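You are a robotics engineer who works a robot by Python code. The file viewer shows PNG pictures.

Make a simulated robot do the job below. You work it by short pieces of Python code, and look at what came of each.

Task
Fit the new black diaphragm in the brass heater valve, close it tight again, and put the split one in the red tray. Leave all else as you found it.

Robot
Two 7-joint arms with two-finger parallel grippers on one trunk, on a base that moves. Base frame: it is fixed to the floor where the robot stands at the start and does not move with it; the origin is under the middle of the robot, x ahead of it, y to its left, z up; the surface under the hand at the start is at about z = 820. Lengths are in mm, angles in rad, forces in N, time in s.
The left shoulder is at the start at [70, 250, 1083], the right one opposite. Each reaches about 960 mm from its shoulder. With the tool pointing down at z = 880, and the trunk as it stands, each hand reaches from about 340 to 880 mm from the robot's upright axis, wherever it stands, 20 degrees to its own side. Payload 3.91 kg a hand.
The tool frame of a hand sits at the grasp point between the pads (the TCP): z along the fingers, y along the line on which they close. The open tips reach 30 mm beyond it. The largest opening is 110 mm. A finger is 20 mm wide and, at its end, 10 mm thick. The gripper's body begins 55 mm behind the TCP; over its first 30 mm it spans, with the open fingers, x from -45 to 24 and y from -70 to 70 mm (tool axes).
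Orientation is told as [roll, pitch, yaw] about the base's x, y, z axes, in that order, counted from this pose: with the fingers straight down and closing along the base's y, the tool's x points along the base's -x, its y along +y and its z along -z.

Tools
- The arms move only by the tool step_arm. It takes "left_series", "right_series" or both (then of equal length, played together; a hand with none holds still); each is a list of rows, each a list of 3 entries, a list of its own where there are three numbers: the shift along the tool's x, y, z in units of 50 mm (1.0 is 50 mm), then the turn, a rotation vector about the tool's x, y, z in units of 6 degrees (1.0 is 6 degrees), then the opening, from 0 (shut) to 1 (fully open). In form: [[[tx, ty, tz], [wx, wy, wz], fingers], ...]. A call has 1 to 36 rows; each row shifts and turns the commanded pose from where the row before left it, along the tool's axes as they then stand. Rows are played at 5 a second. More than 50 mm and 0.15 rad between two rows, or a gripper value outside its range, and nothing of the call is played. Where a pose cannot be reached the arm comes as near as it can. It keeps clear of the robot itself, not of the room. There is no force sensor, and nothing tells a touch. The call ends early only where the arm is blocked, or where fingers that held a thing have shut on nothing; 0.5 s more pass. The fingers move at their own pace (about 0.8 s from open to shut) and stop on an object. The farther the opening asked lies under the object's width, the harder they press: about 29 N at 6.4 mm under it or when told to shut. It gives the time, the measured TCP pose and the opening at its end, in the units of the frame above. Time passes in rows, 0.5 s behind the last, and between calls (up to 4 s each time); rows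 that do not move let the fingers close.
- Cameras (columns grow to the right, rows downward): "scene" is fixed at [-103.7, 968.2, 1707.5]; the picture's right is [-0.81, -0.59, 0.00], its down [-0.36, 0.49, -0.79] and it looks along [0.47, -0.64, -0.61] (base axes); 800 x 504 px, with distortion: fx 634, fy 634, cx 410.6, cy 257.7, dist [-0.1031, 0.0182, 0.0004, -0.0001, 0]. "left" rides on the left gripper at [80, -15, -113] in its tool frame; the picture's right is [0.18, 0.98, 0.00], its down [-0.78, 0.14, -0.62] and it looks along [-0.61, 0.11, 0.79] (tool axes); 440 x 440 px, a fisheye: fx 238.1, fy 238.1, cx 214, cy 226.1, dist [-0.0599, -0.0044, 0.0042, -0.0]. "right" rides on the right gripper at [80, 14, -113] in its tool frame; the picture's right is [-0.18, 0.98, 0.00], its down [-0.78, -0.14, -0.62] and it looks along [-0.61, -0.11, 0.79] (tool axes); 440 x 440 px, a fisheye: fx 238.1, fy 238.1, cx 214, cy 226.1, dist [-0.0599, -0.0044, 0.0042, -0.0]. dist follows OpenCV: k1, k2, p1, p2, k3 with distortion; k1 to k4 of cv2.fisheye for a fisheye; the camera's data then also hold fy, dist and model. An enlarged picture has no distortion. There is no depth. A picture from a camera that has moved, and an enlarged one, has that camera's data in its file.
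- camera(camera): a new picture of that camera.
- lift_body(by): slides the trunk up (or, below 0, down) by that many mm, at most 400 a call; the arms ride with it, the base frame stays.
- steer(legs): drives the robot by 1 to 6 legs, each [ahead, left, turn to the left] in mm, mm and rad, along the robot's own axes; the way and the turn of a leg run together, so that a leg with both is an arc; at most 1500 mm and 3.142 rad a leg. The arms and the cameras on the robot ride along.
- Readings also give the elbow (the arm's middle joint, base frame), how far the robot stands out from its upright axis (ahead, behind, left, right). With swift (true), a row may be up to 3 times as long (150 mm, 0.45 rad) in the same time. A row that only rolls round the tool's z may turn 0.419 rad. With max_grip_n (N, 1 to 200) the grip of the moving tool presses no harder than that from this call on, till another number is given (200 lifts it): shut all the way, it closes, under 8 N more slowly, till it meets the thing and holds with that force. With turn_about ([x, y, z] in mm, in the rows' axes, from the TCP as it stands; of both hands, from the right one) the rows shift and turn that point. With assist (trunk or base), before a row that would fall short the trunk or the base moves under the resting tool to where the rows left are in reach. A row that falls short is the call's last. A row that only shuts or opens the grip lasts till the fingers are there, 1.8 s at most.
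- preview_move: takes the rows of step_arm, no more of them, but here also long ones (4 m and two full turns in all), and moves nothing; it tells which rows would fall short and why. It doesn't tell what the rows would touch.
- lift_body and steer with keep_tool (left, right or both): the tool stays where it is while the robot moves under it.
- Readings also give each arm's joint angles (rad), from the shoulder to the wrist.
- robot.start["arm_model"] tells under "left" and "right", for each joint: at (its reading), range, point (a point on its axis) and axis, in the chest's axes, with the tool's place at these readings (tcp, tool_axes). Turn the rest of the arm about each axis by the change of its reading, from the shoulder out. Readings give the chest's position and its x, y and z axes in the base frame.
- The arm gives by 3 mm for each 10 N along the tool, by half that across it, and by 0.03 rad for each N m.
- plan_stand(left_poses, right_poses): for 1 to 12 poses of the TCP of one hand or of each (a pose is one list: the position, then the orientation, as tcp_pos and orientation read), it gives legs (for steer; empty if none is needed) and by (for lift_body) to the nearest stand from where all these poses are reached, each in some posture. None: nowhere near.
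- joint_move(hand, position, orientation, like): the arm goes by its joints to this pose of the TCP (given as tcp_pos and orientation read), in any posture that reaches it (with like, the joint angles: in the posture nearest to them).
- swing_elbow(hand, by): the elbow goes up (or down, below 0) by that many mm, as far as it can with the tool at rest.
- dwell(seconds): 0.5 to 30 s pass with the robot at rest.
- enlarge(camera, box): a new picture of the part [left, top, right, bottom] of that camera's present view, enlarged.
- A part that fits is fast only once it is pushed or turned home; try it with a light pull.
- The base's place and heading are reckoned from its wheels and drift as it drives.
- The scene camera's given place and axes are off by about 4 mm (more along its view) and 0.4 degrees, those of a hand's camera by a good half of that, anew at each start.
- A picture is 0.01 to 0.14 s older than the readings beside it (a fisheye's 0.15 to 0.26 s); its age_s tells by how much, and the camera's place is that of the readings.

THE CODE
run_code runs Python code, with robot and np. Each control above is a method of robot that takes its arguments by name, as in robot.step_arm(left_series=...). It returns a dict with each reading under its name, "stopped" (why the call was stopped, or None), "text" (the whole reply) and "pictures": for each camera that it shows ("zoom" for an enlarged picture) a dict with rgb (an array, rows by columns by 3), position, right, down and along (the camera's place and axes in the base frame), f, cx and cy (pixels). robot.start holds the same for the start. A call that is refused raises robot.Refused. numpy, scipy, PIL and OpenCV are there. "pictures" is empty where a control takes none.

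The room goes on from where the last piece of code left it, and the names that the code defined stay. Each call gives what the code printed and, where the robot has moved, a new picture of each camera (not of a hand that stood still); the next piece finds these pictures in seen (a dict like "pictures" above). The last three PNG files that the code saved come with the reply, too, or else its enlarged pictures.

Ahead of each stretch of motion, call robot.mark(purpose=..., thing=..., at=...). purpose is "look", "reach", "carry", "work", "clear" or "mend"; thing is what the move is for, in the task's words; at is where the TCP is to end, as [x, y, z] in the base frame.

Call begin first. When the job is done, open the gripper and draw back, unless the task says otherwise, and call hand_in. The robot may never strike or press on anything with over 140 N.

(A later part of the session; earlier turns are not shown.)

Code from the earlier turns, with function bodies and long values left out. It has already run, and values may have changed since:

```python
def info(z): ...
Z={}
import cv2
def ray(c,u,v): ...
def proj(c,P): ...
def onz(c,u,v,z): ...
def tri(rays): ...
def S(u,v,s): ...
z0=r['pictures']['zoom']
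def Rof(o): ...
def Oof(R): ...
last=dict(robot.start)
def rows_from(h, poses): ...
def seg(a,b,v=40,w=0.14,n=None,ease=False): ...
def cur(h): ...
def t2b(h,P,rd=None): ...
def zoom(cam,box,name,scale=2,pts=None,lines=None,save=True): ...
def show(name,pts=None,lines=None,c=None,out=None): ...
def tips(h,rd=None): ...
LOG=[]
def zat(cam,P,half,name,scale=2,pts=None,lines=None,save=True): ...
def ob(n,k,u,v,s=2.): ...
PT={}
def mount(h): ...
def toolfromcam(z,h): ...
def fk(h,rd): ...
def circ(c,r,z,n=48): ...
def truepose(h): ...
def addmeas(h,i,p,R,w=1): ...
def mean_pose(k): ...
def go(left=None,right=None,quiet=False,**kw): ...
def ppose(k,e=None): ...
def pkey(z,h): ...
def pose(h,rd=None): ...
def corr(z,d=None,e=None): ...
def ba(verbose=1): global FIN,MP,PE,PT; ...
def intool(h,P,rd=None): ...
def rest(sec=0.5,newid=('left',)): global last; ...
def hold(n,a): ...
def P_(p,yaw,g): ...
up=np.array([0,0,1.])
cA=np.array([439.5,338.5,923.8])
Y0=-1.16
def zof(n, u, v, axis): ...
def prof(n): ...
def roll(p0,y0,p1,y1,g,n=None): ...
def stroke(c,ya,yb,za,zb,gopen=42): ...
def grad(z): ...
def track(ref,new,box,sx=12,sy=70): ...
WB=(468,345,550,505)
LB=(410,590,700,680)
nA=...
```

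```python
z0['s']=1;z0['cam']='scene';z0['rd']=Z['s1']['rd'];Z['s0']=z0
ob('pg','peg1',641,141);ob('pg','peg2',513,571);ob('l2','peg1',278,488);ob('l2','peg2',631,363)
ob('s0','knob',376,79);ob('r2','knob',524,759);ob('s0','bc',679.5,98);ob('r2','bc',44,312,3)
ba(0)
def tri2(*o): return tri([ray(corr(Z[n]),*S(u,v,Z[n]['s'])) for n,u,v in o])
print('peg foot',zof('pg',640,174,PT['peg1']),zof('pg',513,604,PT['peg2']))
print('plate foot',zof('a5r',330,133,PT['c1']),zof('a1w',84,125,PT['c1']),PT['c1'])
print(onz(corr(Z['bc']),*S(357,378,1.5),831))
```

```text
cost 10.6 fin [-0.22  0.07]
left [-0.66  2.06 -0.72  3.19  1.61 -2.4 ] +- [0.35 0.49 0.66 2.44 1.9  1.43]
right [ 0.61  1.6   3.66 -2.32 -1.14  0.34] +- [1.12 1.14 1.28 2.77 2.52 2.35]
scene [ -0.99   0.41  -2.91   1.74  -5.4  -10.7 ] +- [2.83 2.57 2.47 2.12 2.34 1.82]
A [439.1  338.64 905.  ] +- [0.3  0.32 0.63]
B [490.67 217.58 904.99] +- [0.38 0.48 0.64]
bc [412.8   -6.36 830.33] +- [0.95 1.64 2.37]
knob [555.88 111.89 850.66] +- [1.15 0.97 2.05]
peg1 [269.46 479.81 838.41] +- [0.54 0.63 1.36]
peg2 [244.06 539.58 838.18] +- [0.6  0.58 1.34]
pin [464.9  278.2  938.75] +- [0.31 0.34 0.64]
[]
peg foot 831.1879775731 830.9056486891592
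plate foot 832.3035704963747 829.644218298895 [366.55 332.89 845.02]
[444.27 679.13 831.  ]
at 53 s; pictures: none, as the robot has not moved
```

```python
A=PT['A'].copy();B=PT['B'].copy();V=(A+B)/2
e2=(A-B)/np.linalg.norm(A-B);e2[2]=0;e1=np.array([e2[1],-e2[0],0])
def bench(a,b,z): p=V+e1*a+e2*b;p[2]=z;return p
def path(h,pts,yaw=None,g=None,rad=25,vmax=40,v0=5,v1=3,acc=9,yspan=(0,1),gat=0):
    # polyline from the commanded pose through pts, corners rounded, speed ramped (mm per row)
    p0,o0,g0=cur(h);Pl=[p0]+[np.array(p,float) for p in pts];C=[Pl[0]]
    rads=rad if isinstance(rad,(list,tuple)) else [rad]*len(Pl)
    for i in range(1,len(Pl)-1):
        a,b,c=Pl[i-1],Pl[i],Pl[i+1];la,lc=np.linalg.norm(b-a),np.linalg.norm(c-b)
        ra=min(rads[i-1],la*(1 if i==1 else .5));rc=min(rads[i-1],lc*(1 if i==len(Pl)-2 else .5))
        s,e=b+(a-b)/la*ra,b+(c-b)/lc*rc
        C+=[(1-t)**2*s+2*t*(1-t)*b+t*t*e for t in np.linspace(0,1,15)]
    C=np.array(C+[Pl[-1]]);d=np.r_[0,np.cumsum(np.linalg.norm(np.diff(C,axis=0),axis=1))];Lt=d[-1]
    yaw=o0[2] if yaw is None else yaw;g=g0 if g is None else g
    s=np.linspace(0,Lt,600);v=np.minimum(vmax,np.minimum(np.sqrt(v0**2+2*acc*s),np.sqrt(v1**2+2*acc*.5*(Lt-s))))
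    u=np.clip((s/Lt-yspan[0])/(yspan[1]-yspan[0]),0,1);ys=o0[2]+(yaw-o0[2])*u
    v=np.minimum(v,.145/np.maximum(np.abs(np.gradient(ys,s)),1e-9))
    t=np.r_[0,np.cumsum(np.diff(s)/np.minimum(v[1:],v[:-1]))];n=int(np.ceil(t[-1]));out=[]
    for i in range(1,n+1):
        si=np.interp(t[-1]*i/n,t,s)
        out.append(P_([np.interp(si,d,C[:,k]) for k in range(3)],np.interp(si,s,ys),g if si>=gat*Lt else g0))
    return out
pkA=bench(-20,135,862.0);pkB=bench(50,135,862.0)
robot.mark(purpose='carry',thing='near wing nut of the heater valve',at=pkA.tolist())
p=cur('left')[0]
ps=path('left',[[p[0],p[1],958],[pkA[0],pkA[1],958],pkA],rad=[15,28],acc=5,v0=3,v1=2);print(len(ps))
print(robot.preview_move(left_series=rows_from('left',ps))['text'])
r=go(left=ps);rest()
zat('left',pkA-up*20,45,'k1',2)
zat('scene',pkA-up*22,16,'k1s',1.5)
```

```text
14
every row is in reach
left #15 t=56.5 cmd [393.58 394.47 862.  ] yaw 1.982 | meas-cmd [-0.72  0.48  1.76] mrad [ 1.45  1.25 -3.35] gap 13.1 q7 2.765
     q [-0.363, 2.124, -0.002, 2.302, 1.726, -0.934, 2.765] elbow [160.4, 589.7, 1273.1]
at 57 s; pictures: scene, left, k1.png, k1s.png
```

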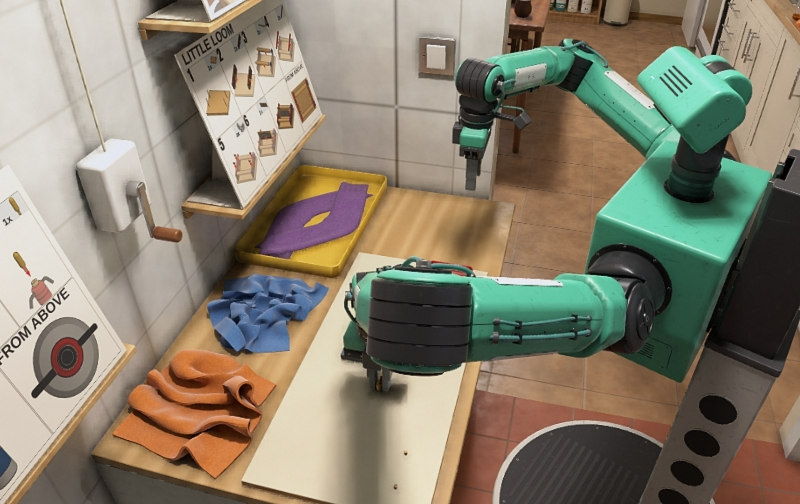

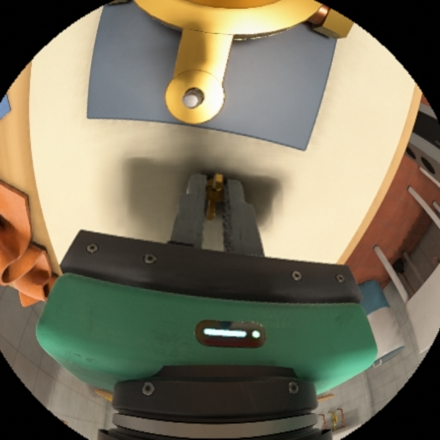

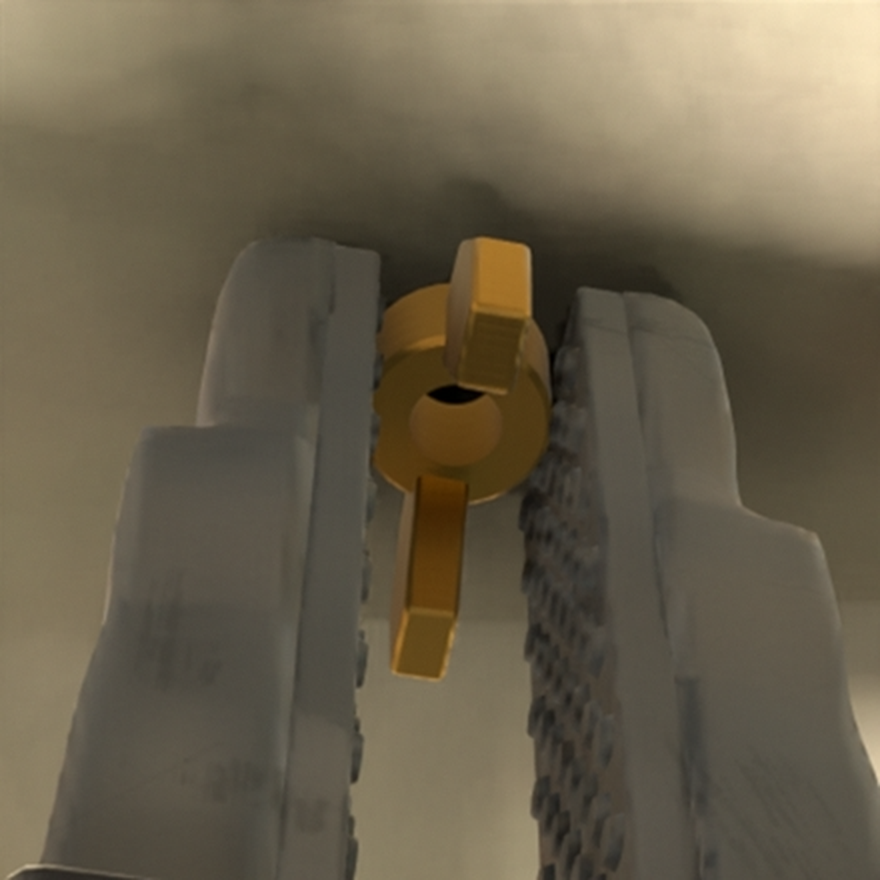

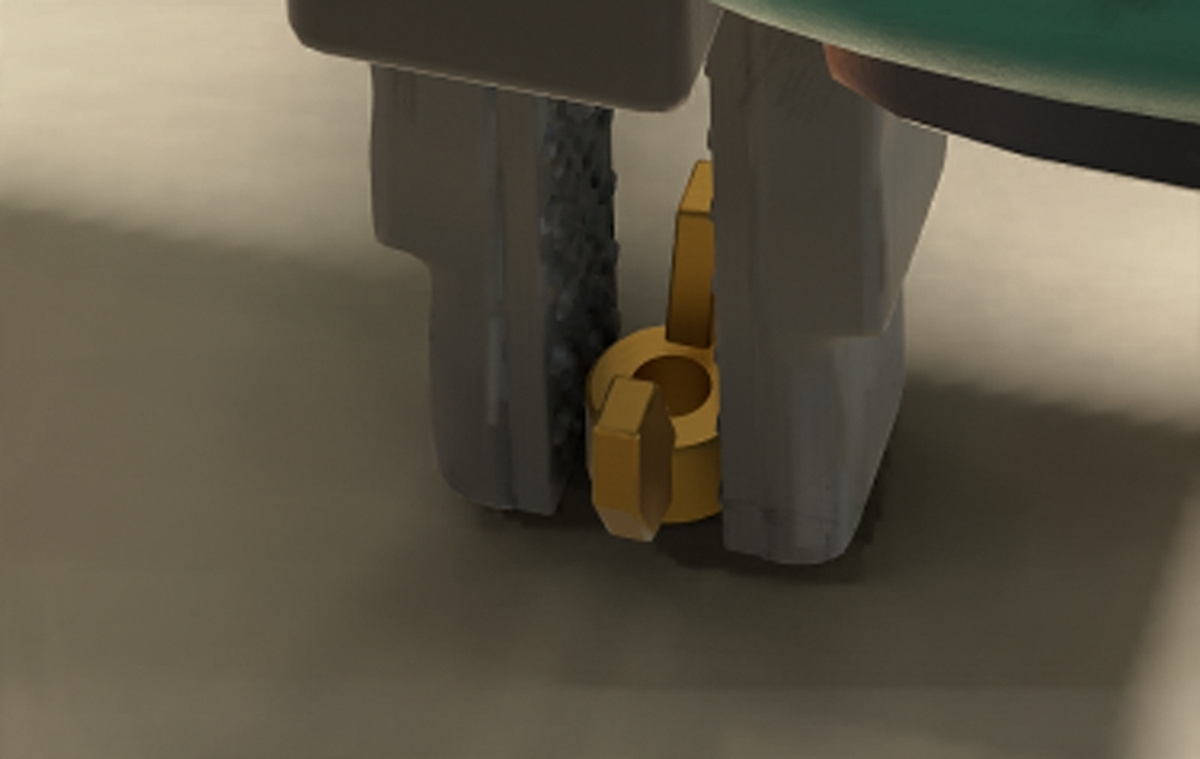

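```python
print(tri2(('k1',456,426),('k1s',671,386)),pose('left')[0])
zoom('left',[75,60,325,170],'k1w',2,save=False);show('k1w',[PT[k] for k in ('A','c1','c4')],c=corr(Z['k1w']))
print((proj(corr(Z['k1w']),[PT[k] for k in ('A','c1','c4')])+.5)*2-.5)
zat('right',pkA-up*22,12,'k1r',2)
for l in LOG: print(l[0],l[1],l[3][l[0]+'_tcp_pos'],l[3]['chest position'])
```

```text
(array([392.86, 393.82, 840.77]), [0.19, 0.19]) [392.62 394.55 863.86]
[[447.54 471.69]
 [744.41 613.19]
 [135.39 492.33]]
left [436. 340. 960.] [436.4, 340.4, 958.5] [3.6, 2.5, 1082.1]
right [ 470.  -10. 1070.] [468.9, -10.1, 1070.6] [3.6, 2.5, 1082.1]
left [438.28 338.33 924.54] [437.6, 339.1, 924.3] [3.7, 2.7, 1082.1]
left [439.5 338.5 923.8] [438.5, 338.7, 923.5] [3.5, 2.4, 1082.1]
left [439.5 338.5 924.6] [438.3, 339.2, 924.0] [4.1, 2.6, 1082.2]
left [439.5 338.5 926.8] [439.0, 339.1, 925.1] [3.5, 2.6, 1082.4]
left [439.5 338.5 927.3] [438.5, 337.7, 926.8] [4.8, 1.4, 1082.1]
left [439.5 338.5 927.8] [438.4, 337.7, 926.7] [4.5, 1.6, 1082.1]
left [439.5 338.5 928.3] [439.1, 337.9, 927.2] [4.2, 1.6, 1081.6]
left [439.5 338.5 929.1] [437.5, 339.3, 927.3] [3.6, 1.6, 1083.2]
left [439.5 338.5 929.6] [439.5, 338.4, 929.1] [5.1, 2.0, 1083.5]
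left [439.5 338.5 930.1] [438.7, 340.1, 929.0] [5.3, 2.2, 1083.5]
left [439.5 338.5 930.6] [438.3, 339.0, 932.3] [4.6, 1.4, 1083.0]
left [393.58 394.47 862.  ] [392.6, 393.8, 864.4] [4.4, 1.8, 1083.0]
at 57 s; pictures: k1w.png, k1r.png
```

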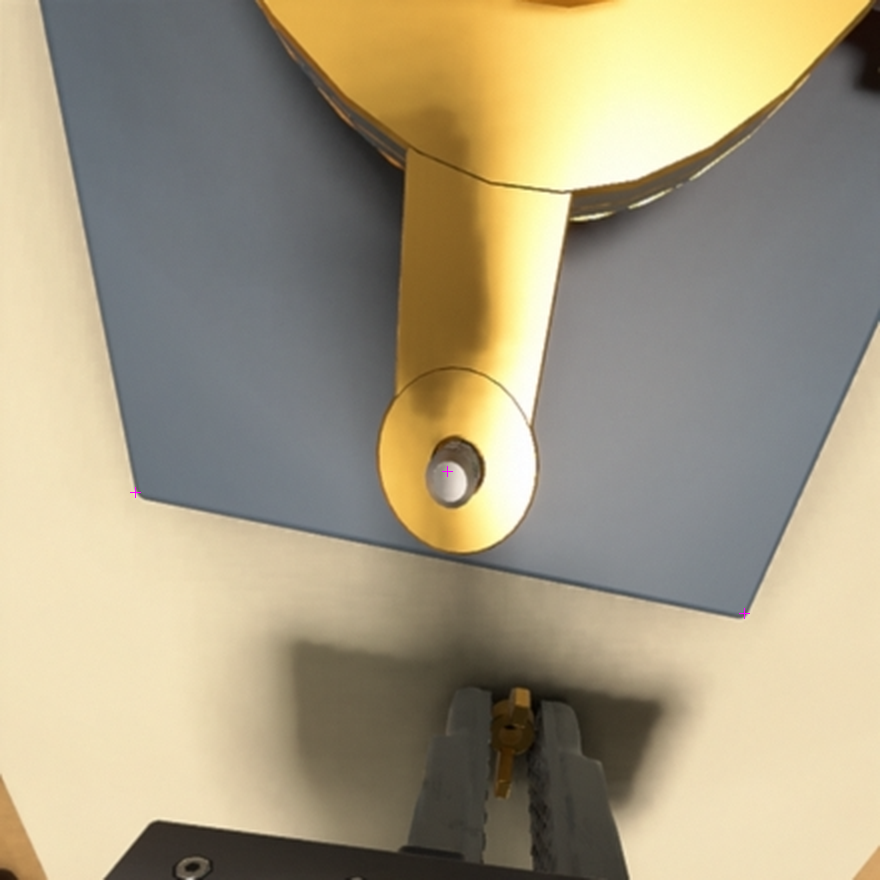

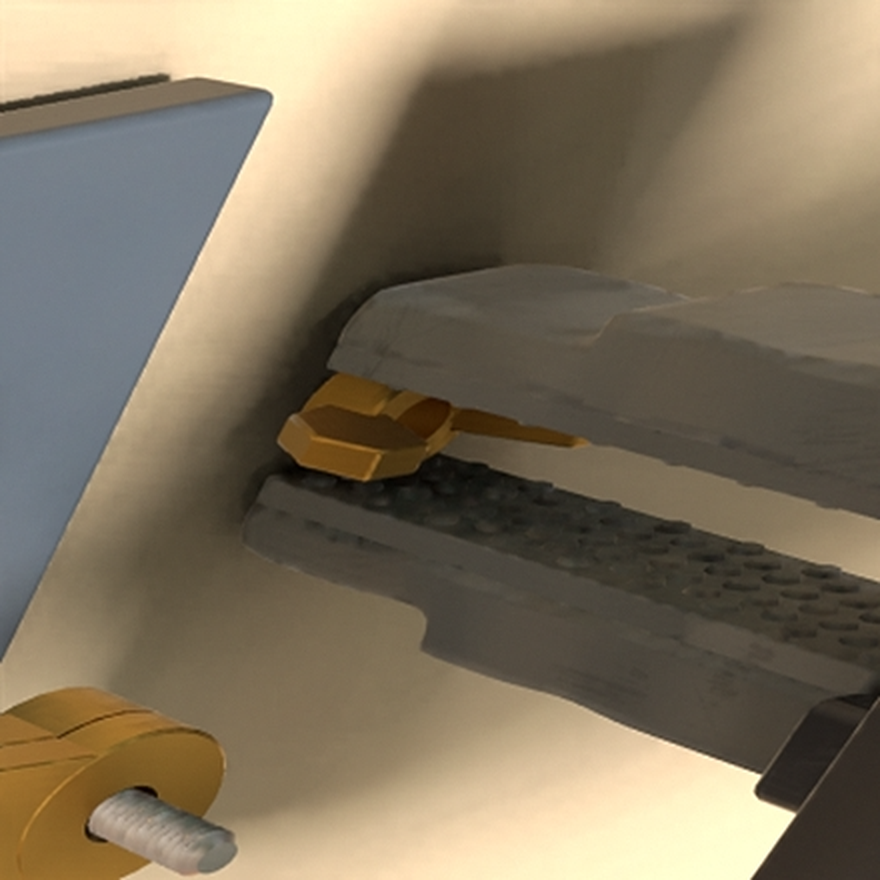

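```python
ob('k1w','A',448,482);ob('k1w','c1',745,617,4);ob('k1w','c4',137,497,4);ob('k1r','A',218,855);ob('k1r','c1',272,93,5)
c=corr(Z['s5']);w1=onz(c,*S(541,333,1.5),911.8);w2=onz(c,*S(622,128,1.5),911.8);yB=np.arctan2(*(w2-w1)[1::-1]);print('wing B',yB,(w1+w2)/2)
c=corr(Z['a6B']);w1=onz(c,*S(344,688,2),911.8);w2=onz(c,*S(429,242,2),905);print('wing B',np.arctan2(*(w2-w1)[1::-1]))
import inspect
WMAX=.25
def path(h,pts,yaw=None,g=None,rad=25,vmax=40,v0=4,v1=2,acc=6,yspan=(0,1),gat=0,start=None):
    p0,o0,g0=start or cur(h);Pl=[p0]+[np.array(p,float) for p in pts];C=[Pl[0]]
    rads=rad if isinstance(rad,(list,tuple)) else [rad]*len(Pl)
    for i in range(1,len(Pl)-1):
        a,b,c=Pl[i-1],Pl[i],Pl[i+1];la,lc=np.linalg.norm(b-a),np.linalg.norm(c-b)
        ra=min(rads[i-1],la*(1 if i==1 else .5));rc=min(rads[i-1],lc*(1 if i==len(Pl)-2 else .5))
        s,e=b+(a-b)/la*ra,b+(c-b)/lc*rc
        C+=[(1-t)**2*s+2*t*(1-t)*b+t*t*e for t in np.linspace(0,1,15)]
    C=np.array(C+[Pl[-1]]);d=np.r_[0,np.cumsum(np.linalg.norm(np.diff(C,axis=0),axis=1))];Lt=d[-1]
    yaw=o0[2] if yaw is None else yaw;g=g0 if g is None else g
    s=np.linspace(0,Lt,600);v=np.minimum(vmax,np.minimum(np.sqrt(v0**2+2*acc*s),np.sqrt(v1**2+2*acc*.5*(Lt-s))))
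    u=np.clip((s/Lt-yspan[0])/(yspan[1]-yspan[0]),0,1);ys=o0[2]+(yaw-o0[2])*u
    v=np.minimum(v,WMAX/np.maximum(np.abs(np.gradient(ys,s)),1e-9))
    t=np.r_[0,np.cumsum(np.diff(s)/np.minimum(v[1:],v[:-1]))];n=int(np.ceil(t[-1]));out=[]
    for i in range(1,n+1):
        si=np.interp(t[-1]*i/n,t,s)
        out.append(P_([np.interp(si,d,C[:,k]) for k in range(3)],np.interp(si,s,ys),g if si>=gat*Lt else g0))
    return out
pkA[2]=860.8;YA=Y0+np.pi
r=go(left=[P_(pkA,YA,0),P_(pkA,YA,0),P_(pkA,YA,42)])
zat('left',pkA-up*20,45,'k2',2)
hB=np.array([B[0]+.6,B[1]-.4,950.])
robot.mark(purpose='reach',thing='far wing nut of the heater valve',at=[B[0],B[1],923])
ps=path('left',[[pkA[0],pkA[1],990],[hB[0],hB[1],990],hB],yaw=Y0,rad=[45,28],yspan=(.1,.92));print(len(ps))
r=go(left=ps);rest()
zat('left',B,40,'b1',2,save=False);show('b1',[PT['B']],c=corr(Z['b1']))
zat('right',B+up*8,28,'b1r',2,save=False);show('b1r',np.vstack([[PT['B']],tips('left')]),c=corr(Z['b1r']))
```

```text
wing B -1.1565881540952978 [490.82 217.37 911.8 ]
wing B -1.1640676802783914
left #17 t=57.8 cmd [393.58 394.47 860.8 ] yaw 1.982 | meas-cmd [-0.6   0.    1.42] mrad [ 0.02  1.64 -3.62] gap 41.9 q7 2.766
     q [-0.368, 2.124, -0.002, 2.302, 1.723, -0.932, 2.766] elbow [162.9, 592.7, 1272.1]
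20
Traceback (most recent call last):
  File "code27", line 31, in <module>
    r=go(left=ps);rest()
  File "code14", line 15, in go
    r=_go(left,right,True,**kw)
  File "code9", line 8, in go
    r=robot.step_arm(**a,**kw); last=dict(r)
Refused: row 4 steps farther than a row can; nothing moved
at 58 s; pictures: scene, left, k2.png
```

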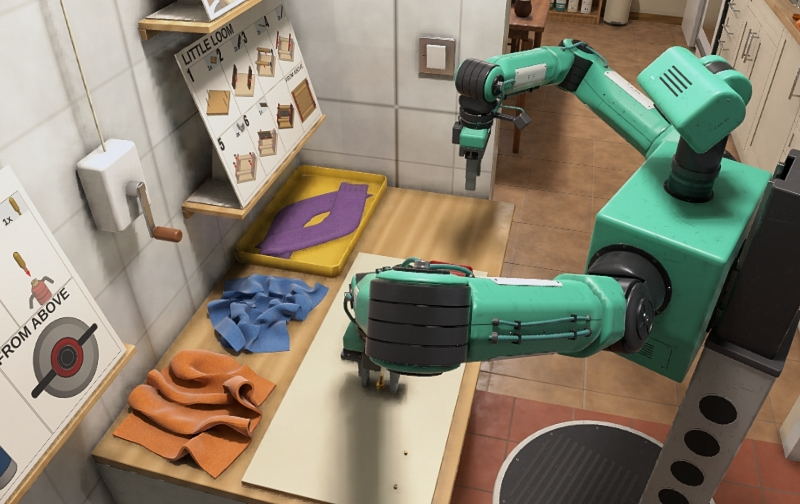

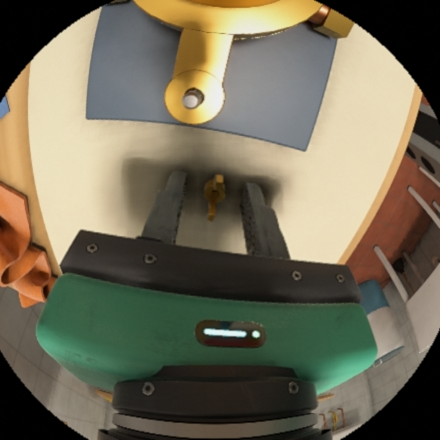

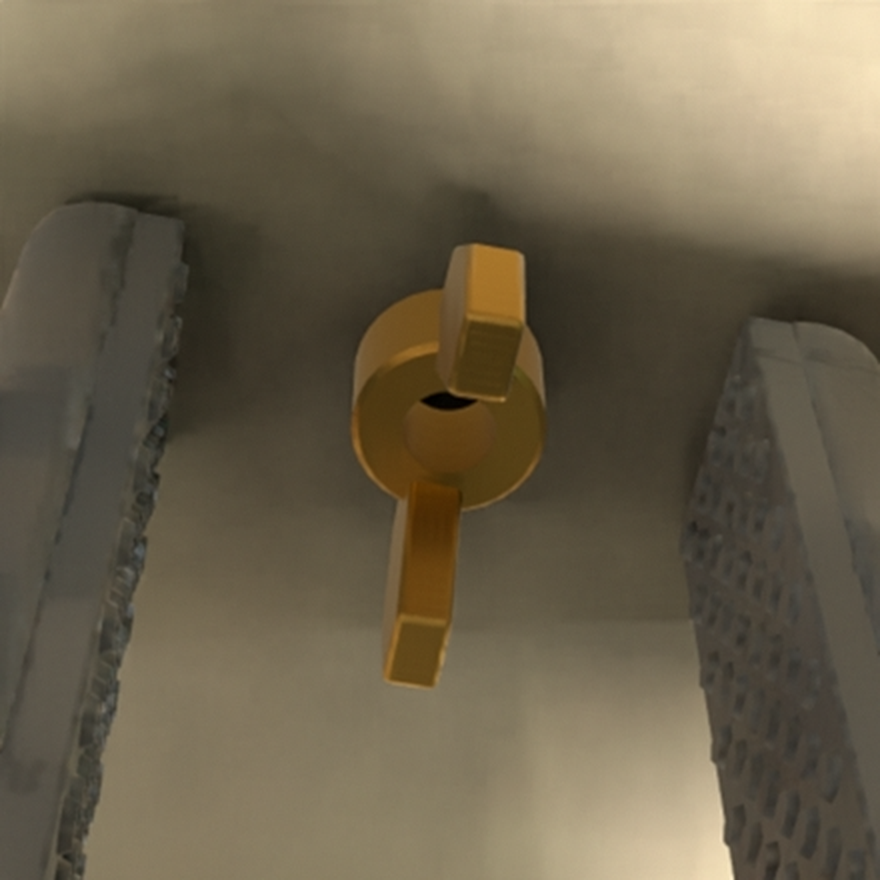

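```python
WMAX=.145
ps=path('left',[[pkA[0],pkA[1],990],[hB[0],hB[1],990],hB],yaw=Y0,rad=[45,28],yspan=(.07,.97));print(len(ps))
r=go(left=ps);rest()
zat('left',B,40,'b1',2,save=False);show('b1',[PT['B']],c=corr(Z['b1']))
zat('right',B+up*8,28,'b1r',2,save=False);show('b1r',np.vstack([[PT['B']],tips('left')]),c=corr(Z['b1r']))
```

```text
27
left #18 t=63.5 cmd [491.27 217.18 950.  ] yaw -1.160 | meas-cmd [-0.69 -1.17  2.95] mrad [ 0.91  1.34 -1.66] gap 41.9 q7 -0.098
     q [-0.813, 2.414, 0.813, 2.089, 1.976, -1.162, -0.098] elbow [300.1, 504.6, 1285.4]
at 64 s; pictures: scene, left, b1.png, b1r.png
```

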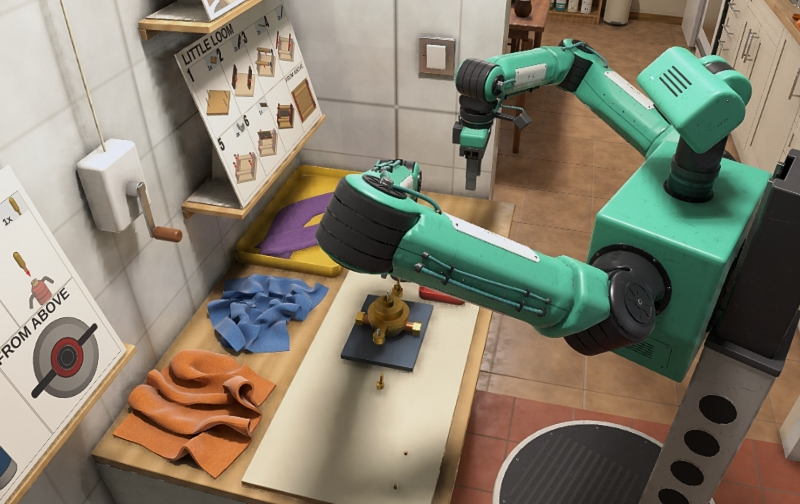

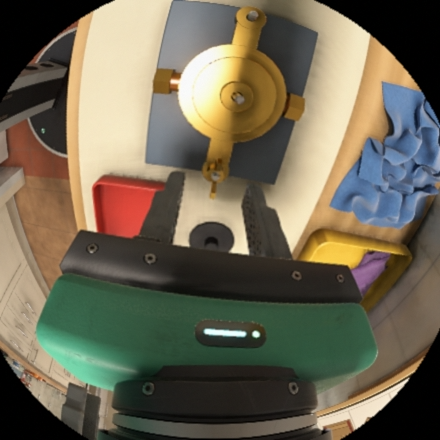

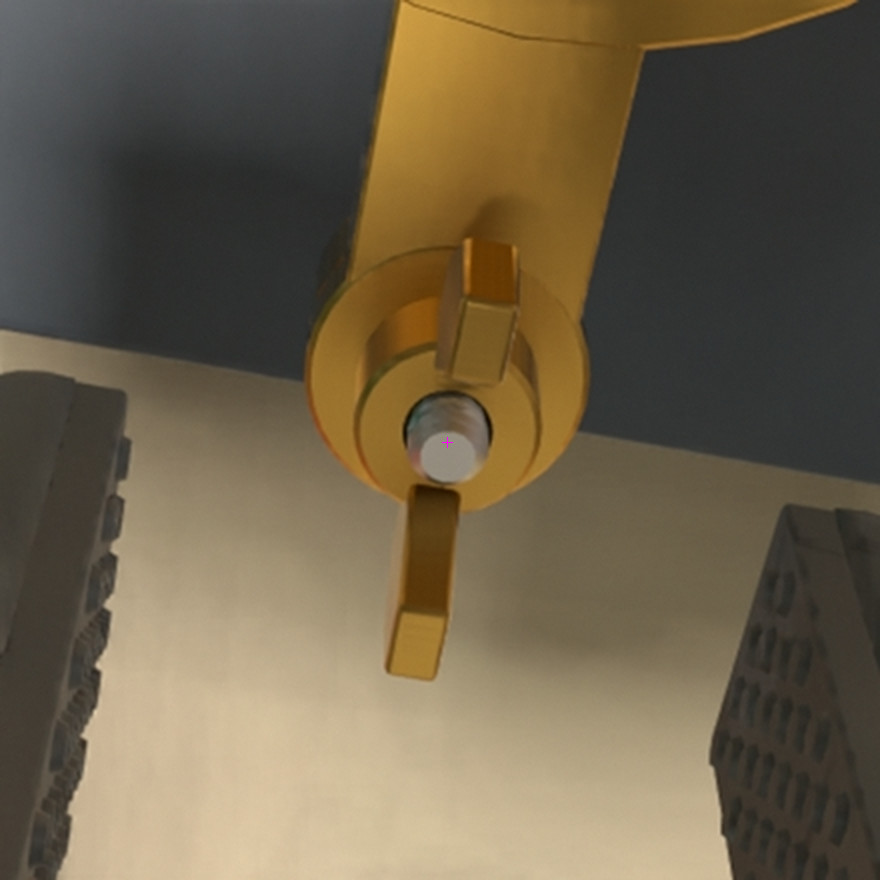

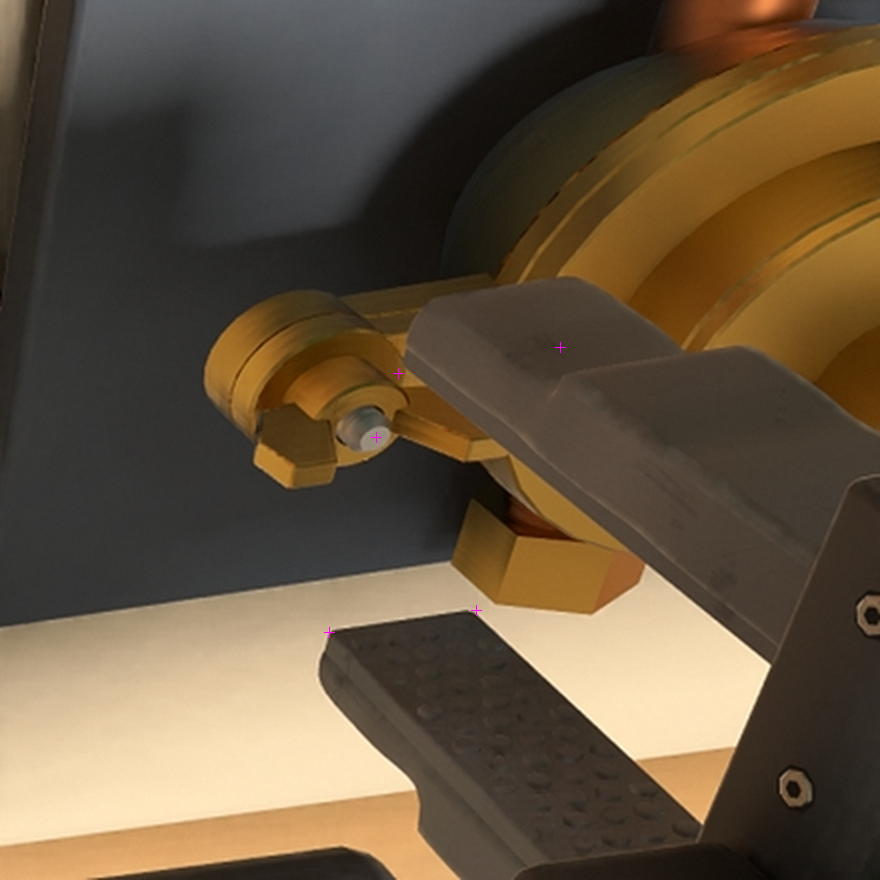

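```python
ob('b1','B',447,457);ob('b1',('left',1,-1),128,391,3);ob('b1',('left',1,1),786,503,3);ob('b1',('left',-1,1),709,755,4)
ob('b1r','B',374,438);ob('b1r',('left',-1,1),330,632,3);ob('b1r',('left',1,1),474,611,3);ob('b1r',('left',-1,-1),403,366,4)
ba(0);print(pose('left')[0],intool('left',PT['B']),PT['B']-pose('left')[0]);print(last['chest position'],last['robot x, y, heading'])
zat('left',PT['pin'],30,'b1p',2,save=False);show('b1p',[PT['pin']],c=corr(Z['b1p']))
zat('left',PT['knob'],30,'b1k',2,save=False);show('b1k',[PT['knob']],c=corr(Z['b1k']))
```

```text
cost 17.8 fin [-0.14  0.09]
left [-0.71  1.94 -1.33  2.62  2.04 -2.6 ] +- [0.3  0.46 0.57 2.15 1.68 1.35]
right [-0.13  1.91  3.59 -1.68  0.05  0.7 ] +- [0.86 1.04 1.2  2.6  2.27 1.89]
scene [ -1.2    0.63  -3.6    2.13  -5.21 -11.15] +- [2.76 2.53 2.39 2.08 2.26 1.74]
A [439.04 338.7  905.11] +- [0.24 0.26 0.59]
B [490.89 217.21 905.11] +- [0.27 0.29 0.59]
bc [412.89  -6.77 830.53] +- [0.89 1.49 2.32]
knob [556.04 111.58 850.77] +- [1.09 0.89 2.03]
peg1 [269.28 479.83 838.61] +- [0.49 0.62 1.33]
peg2 [243.85 539.63 838.38] +- [0.54 0.57 1.3 ]
pin [464.98 278.04 939.04] +- [0.25 0.28 0.61]
[]
[490.39 216.28 952.75] [ 0.58  0.87 47.64] [  0.5    0.92 -47.64]
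[3.9, 1.0, 1082.5] [-0.2, -0.3, -0.001]
at 64 s; pictures: b1p.png, b1k.png
```

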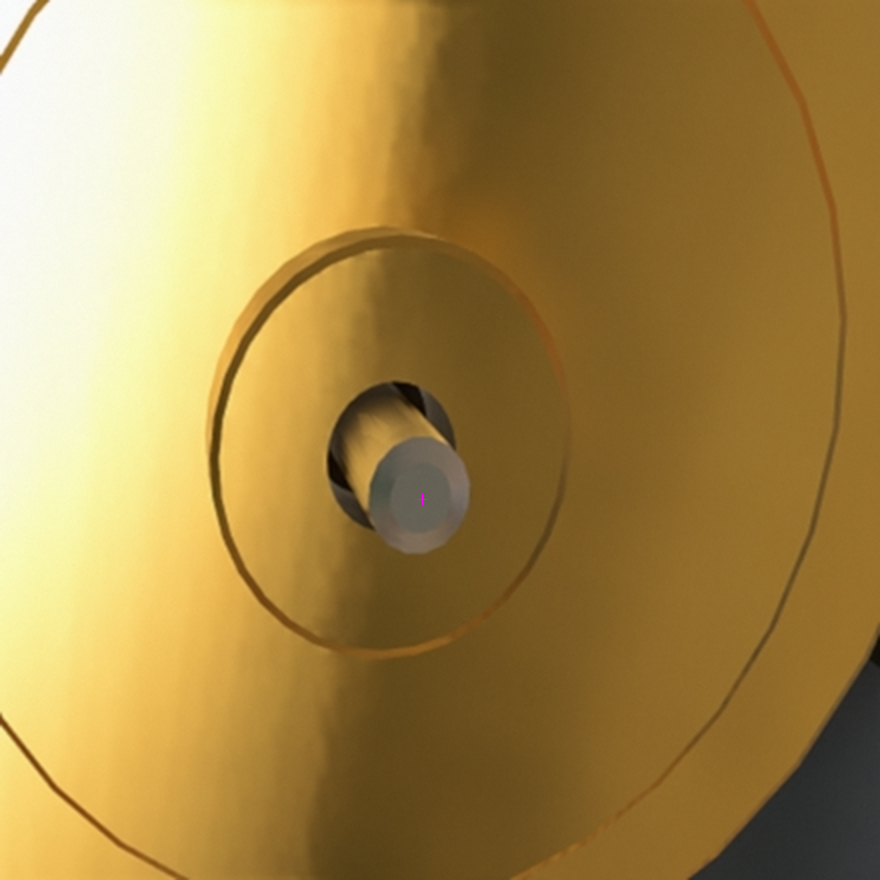

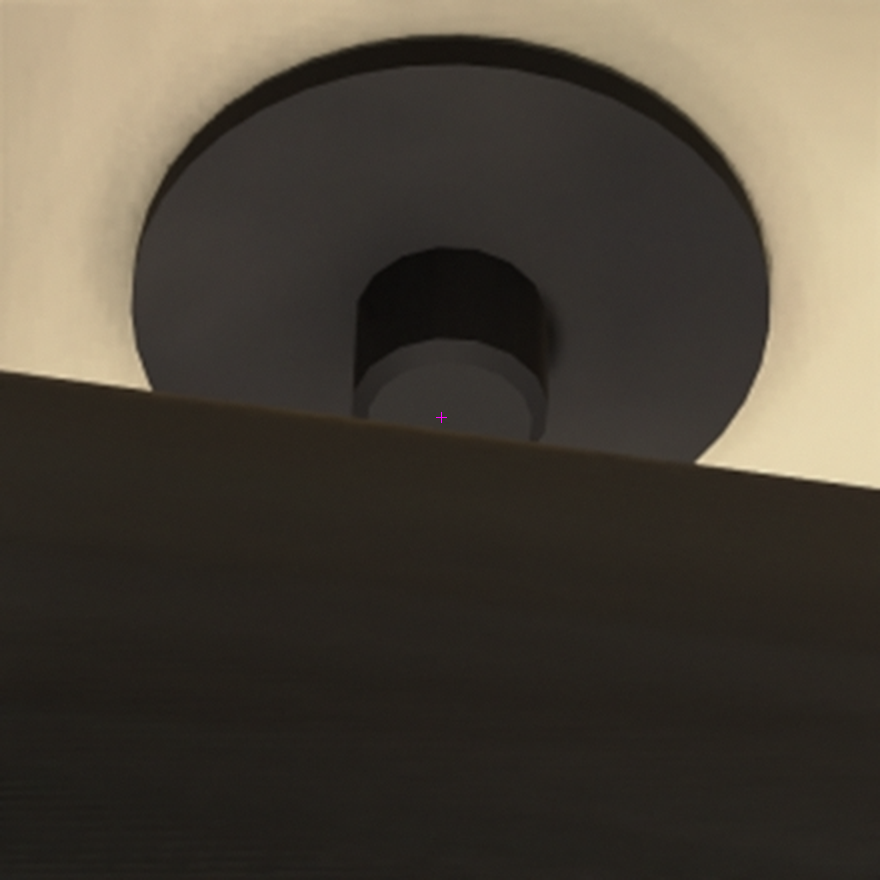

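```python
ob('b1p','pin',421,498);ob('b1k','knob',450,419,4)
cB=cur('left')[0]+[.5,.9,-29.2];YB1=1.17;YB0=YB1-np.pi
r=go(left=seg(cur('left'),P_(cB,Y0,42),n=5,ease=True)+[P_(cB,Y0,0)],quiet=True)
robot.mark(purpose='work',thing='far wing nut of the heater valve',at=[491,217,930])
if 11<r['left_finger_gap']<15:
    r=go(left=roll(cB,Y0,cB+up*.4,YB1,0,n=9));rest()
zat('left',B,40,'b2',2,save=False);show('b2',[PT['B']],c=corr(Z['b2']))
zat('right',B,14,'b2r',2)
```

```text
left #20 t=66.0 cmd [491.77 218.08 920.8 ] yaw -1.160 | meas-cmd [-1.33 -1.4   2.04] mrad [ 0.04  3.3  -0.26] gap 12.8 q7 -0.077
left #21 t=68.3 cmd [491.77 218.08 921.2 ] yaw 1.170 | meas-cmd [-2.46 -1.11  2.23] mrad [5.66 1.44 3.83] gap 11.9 q7 2.253
     q [-0.836, 2.443, 0.754, 2.098, 1.937, -1.084, 2.253] elbow [315.8, 495.0, 1282.3]
at 69 s; pictures: scene, left, b2.png, b2r.png
```

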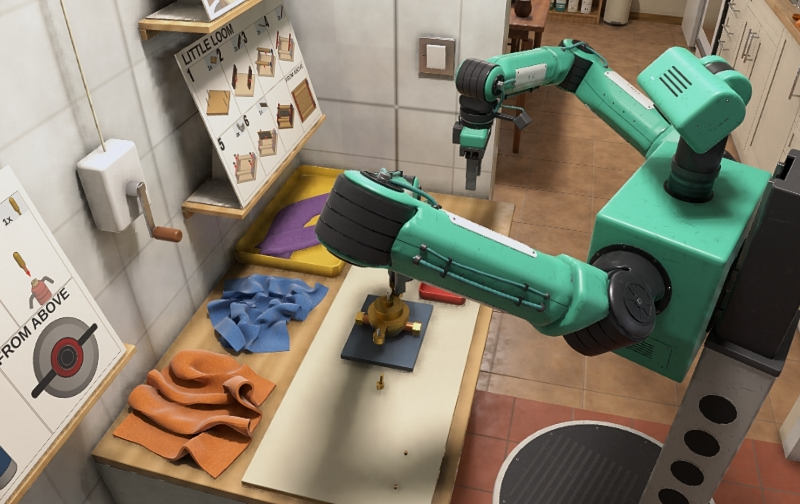

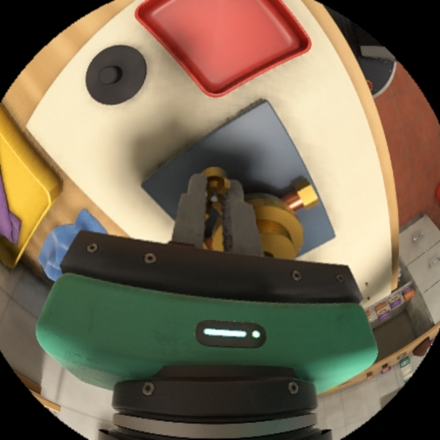

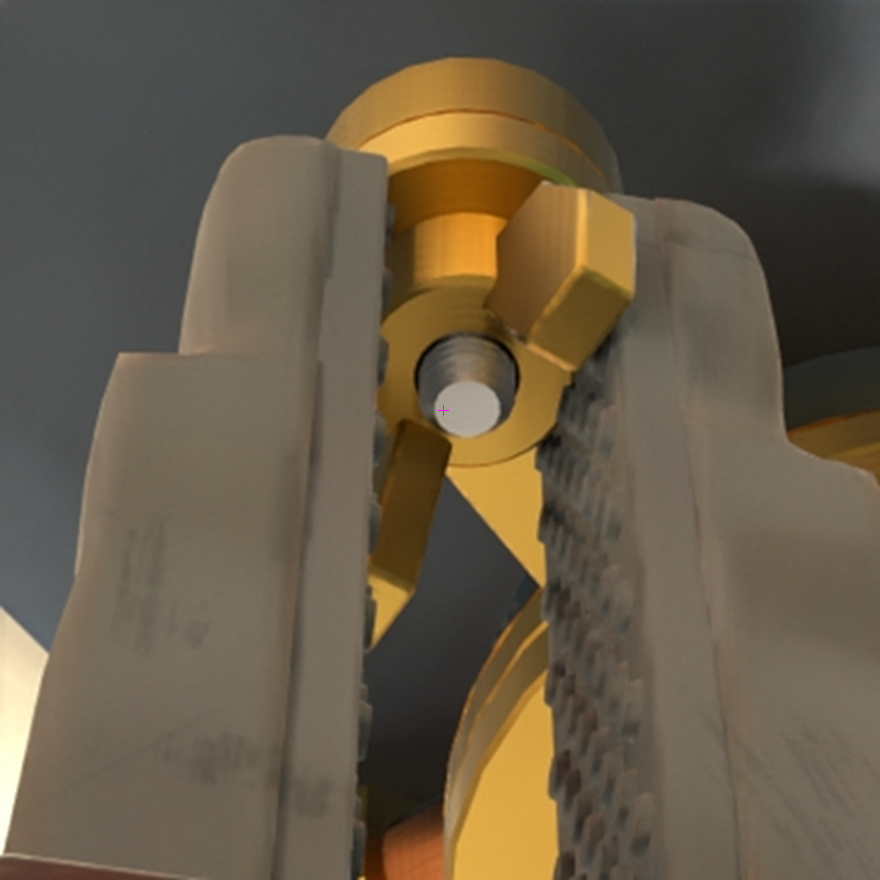

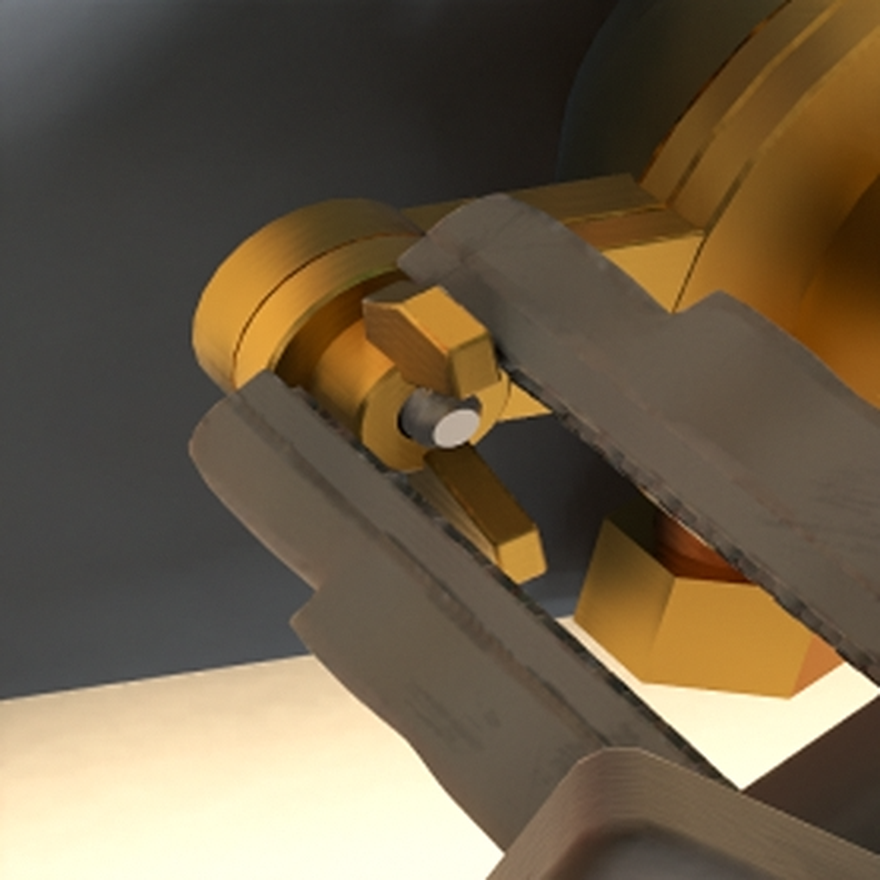

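```python
c=corr(Z['b2']);w1=onz(c,*S(608,281,2),912.1);w2=onz(c,*S(467,409,2),905.1);yw=np.arctan2(*(w2-w1)[1::-1]);print('wing B',yw,w2,np.linalg.norm((w2-w1)[:2]),intool('left',w2),pose('left')[0])
zoom('scene',[368,315,394,348],'b2s',1.5,save=False);print('valve',track('a6s','b2s',LB))
zoom('scene',[385,272,411,305],'b2s2',1.5);print('boss',track('s5','b2s2',(260,600,510,750)))
print(onz(corr(Z['b2r']),*S(454,428,2),905.1))
print(last['left_tcp_pos'],last['tp']['left'][0],fk('left',last)[0],fk('left',LOG[-2][3])[0],fk('left',LOG[-3][3])[0])
```

```text
wing B 0.8001069510297354 [489.43 217.43 905.1 ] 14.971480971784127 [-0.38 -0.02 18.34] [489.28 216.97 923.44]
valve (3.0, np.float32(0.09855652), 0.9949385523796082)
boss (3.0, 9.0, 0.30158400535583496)
[491.22 217.38 905.1 ]
[489.4, 217.5, 923.9] [489.09 216.42 923.01] [487.39 214.99 925.51] [487.55 214.69 925.5 ] [486.89 214.36 954.29]
at 69 s; pictures: b2s2.png
```

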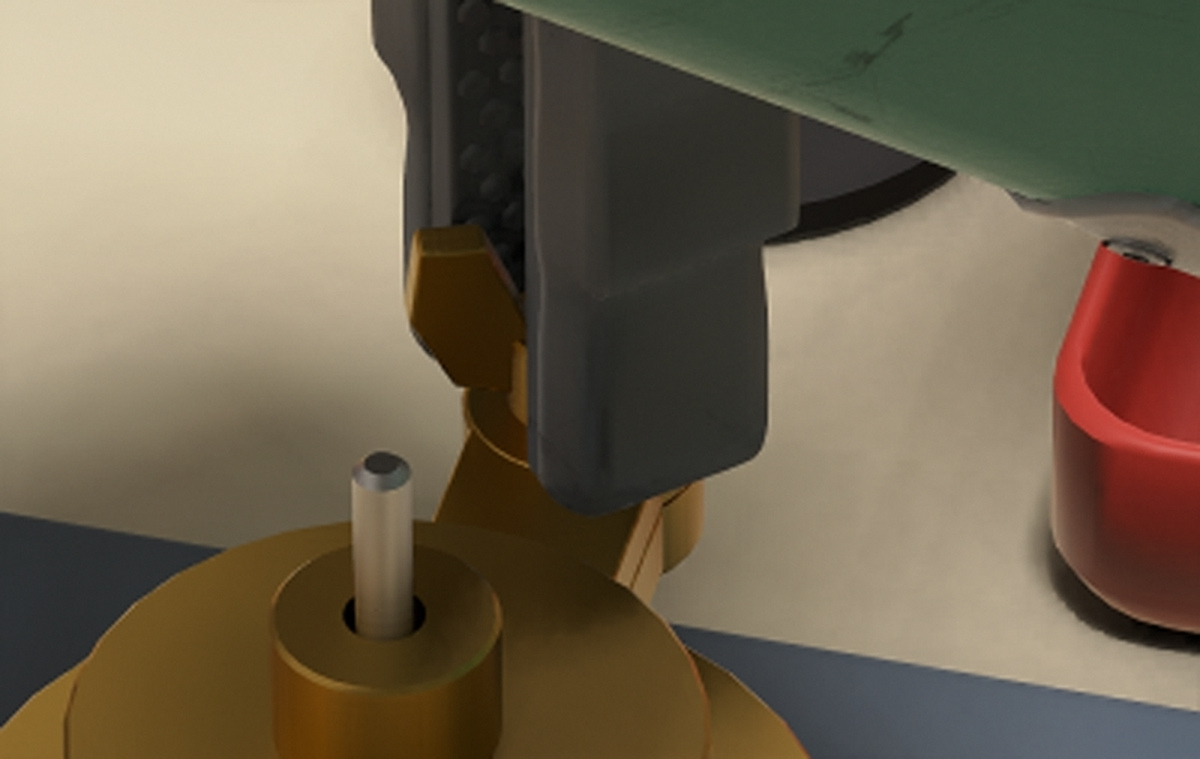

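```python
r=go(left=stroke(cB,0.80-np.pi,YB1,0.3,0.9),quiet=True);nB=1.74
for i in range(3):
    r=go(left=stroke(cB,YB0,YB1,0.5*nB,0.5*nB+.5),quiet=True);nB+=1
    if r['stopped'] or not 11<r['left_finger_gap']<15: break
print(nB)
zat('left',B,40,'b3',2,save=False);show('b3',[PT['B']],c=corr(Z['b3']))
zat('right',B,14,'b3r',2)
```

```text
left #23 t=74.3 cmd [491.77 218.08 921.7 ] yaw 1.170 | meas-cmd [-1.64 -1.74  1.52] mrad [1.21 5.06 1.57] gap 13.0 q7 2.243
left #24 t=79.7 cmd [491.77 218.08 922.17] yaw 1.170 | meas-cmd [-1.37 -1.54  1.45] mrad [-0.23  4.04  3.57] gap 13.0 q7 2.246
left #25 t=85.3 cmd [491.77 218.08 922.67] yaw 1.170 | meas-cmd [-1.07 -0.95  1.94] mrad [ 2.53  1.96 -0.18] gap 13.0 q7 2.246
left #26 t=90.7 cmd [491.77 218.08 923.17] yaw 1.170 | meas-cmd [-0.79 -0.43  2.2 ] mrad [2.59 3.45 0.13] gap 13.0 q7 2.244
4.74
at 91 s; pictures: scene, b3.png, b3r.png
```

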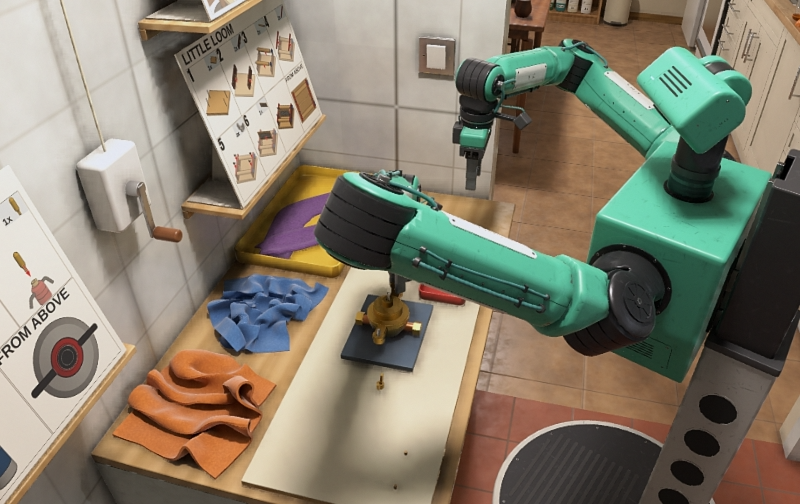

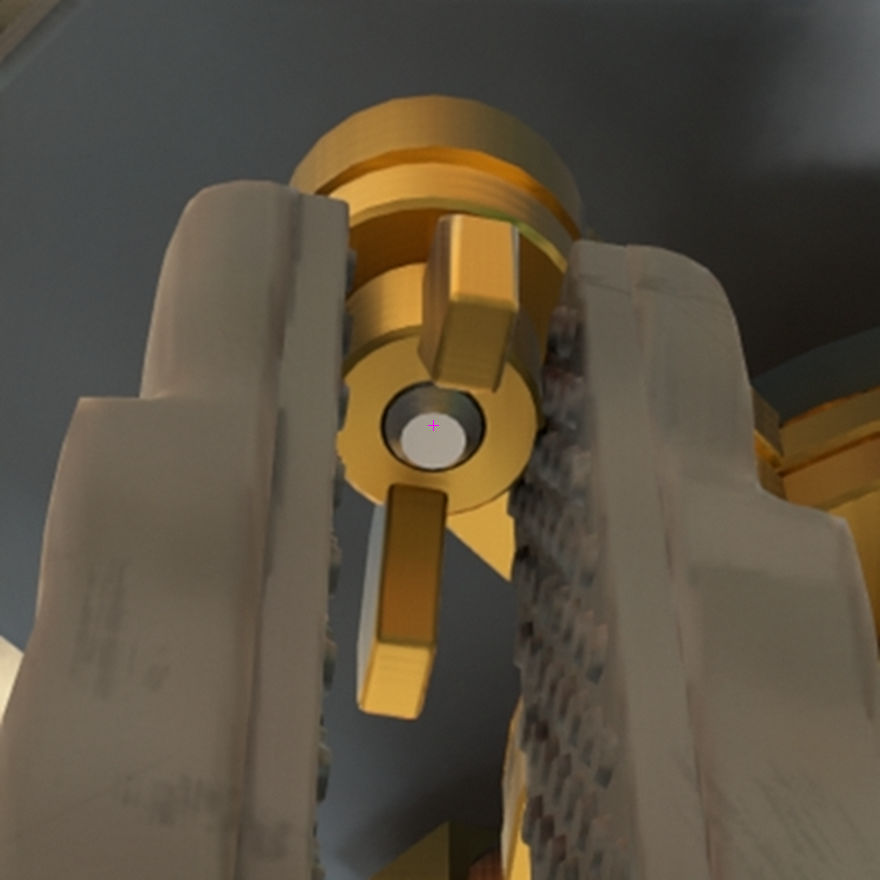

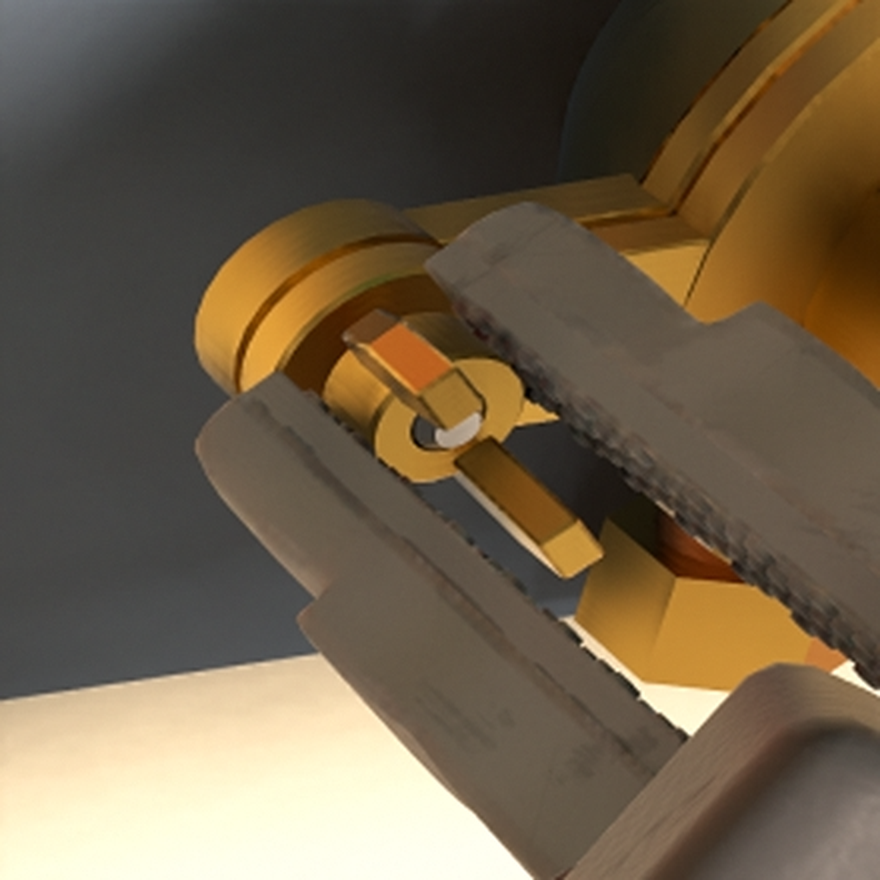

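```python
for i in range(3):
    r=go(left=stroke(cB,YB0,YB1,0.5*nB-.2,0.5*nB+.3),quiet=True);nB+=1
    if r['stopped'] or not 11<r['left_finger_gap']<15: break
else:
    r=go(left=stroke(cB,YB0,1.65,0.5*nB-.2,0.5*nB+2.8),quiet=True);nB+=1.15;rest()
print(nB)
zat('left',B,40,'b4',2,save=False);show('b4',[PT['B']],c=corr(Z['b4']))
zat('right',B,14,'b4r',2)
zoom('scene',[385,272,411,305],'b4s',1.5)
```

```text
left #27 t=96.1 cmd [491.77 218.08 923.47] yaw 1.170 | meas-cmd [-1.65 -1.11  2.86] mrad [ 4.1   1.74 -0.12] gap 13.0 q7 2.253
left #28 t=101.3 cmd [491.77 218.08 923.97] yaw 1.170 | meas-cmd [-0.96 -1.33  2.22] mrad [-0.86  5.93 -0.8 ] gap 13.0 q7 2.243
left #29 t=106.6 cmd [491.77 218.08 924.47] yaw 1.170 | meas-cmd [-0.34 -0.55  3.05] mrad [2.6  0.06 2.22] gap 13.0 q7 2.253
left #30 t=112.4 cmd [491.77 218.08 927.47] yaw 1.650 | meas-cmd [-1.08 -1.22  2.88] mrad [ 2.75  0.15 -1.08] gap 13.0 q7 2.705
8.89
at 113 s; pictures: scene, left, b4.png, b4r.png, b4s.png
```

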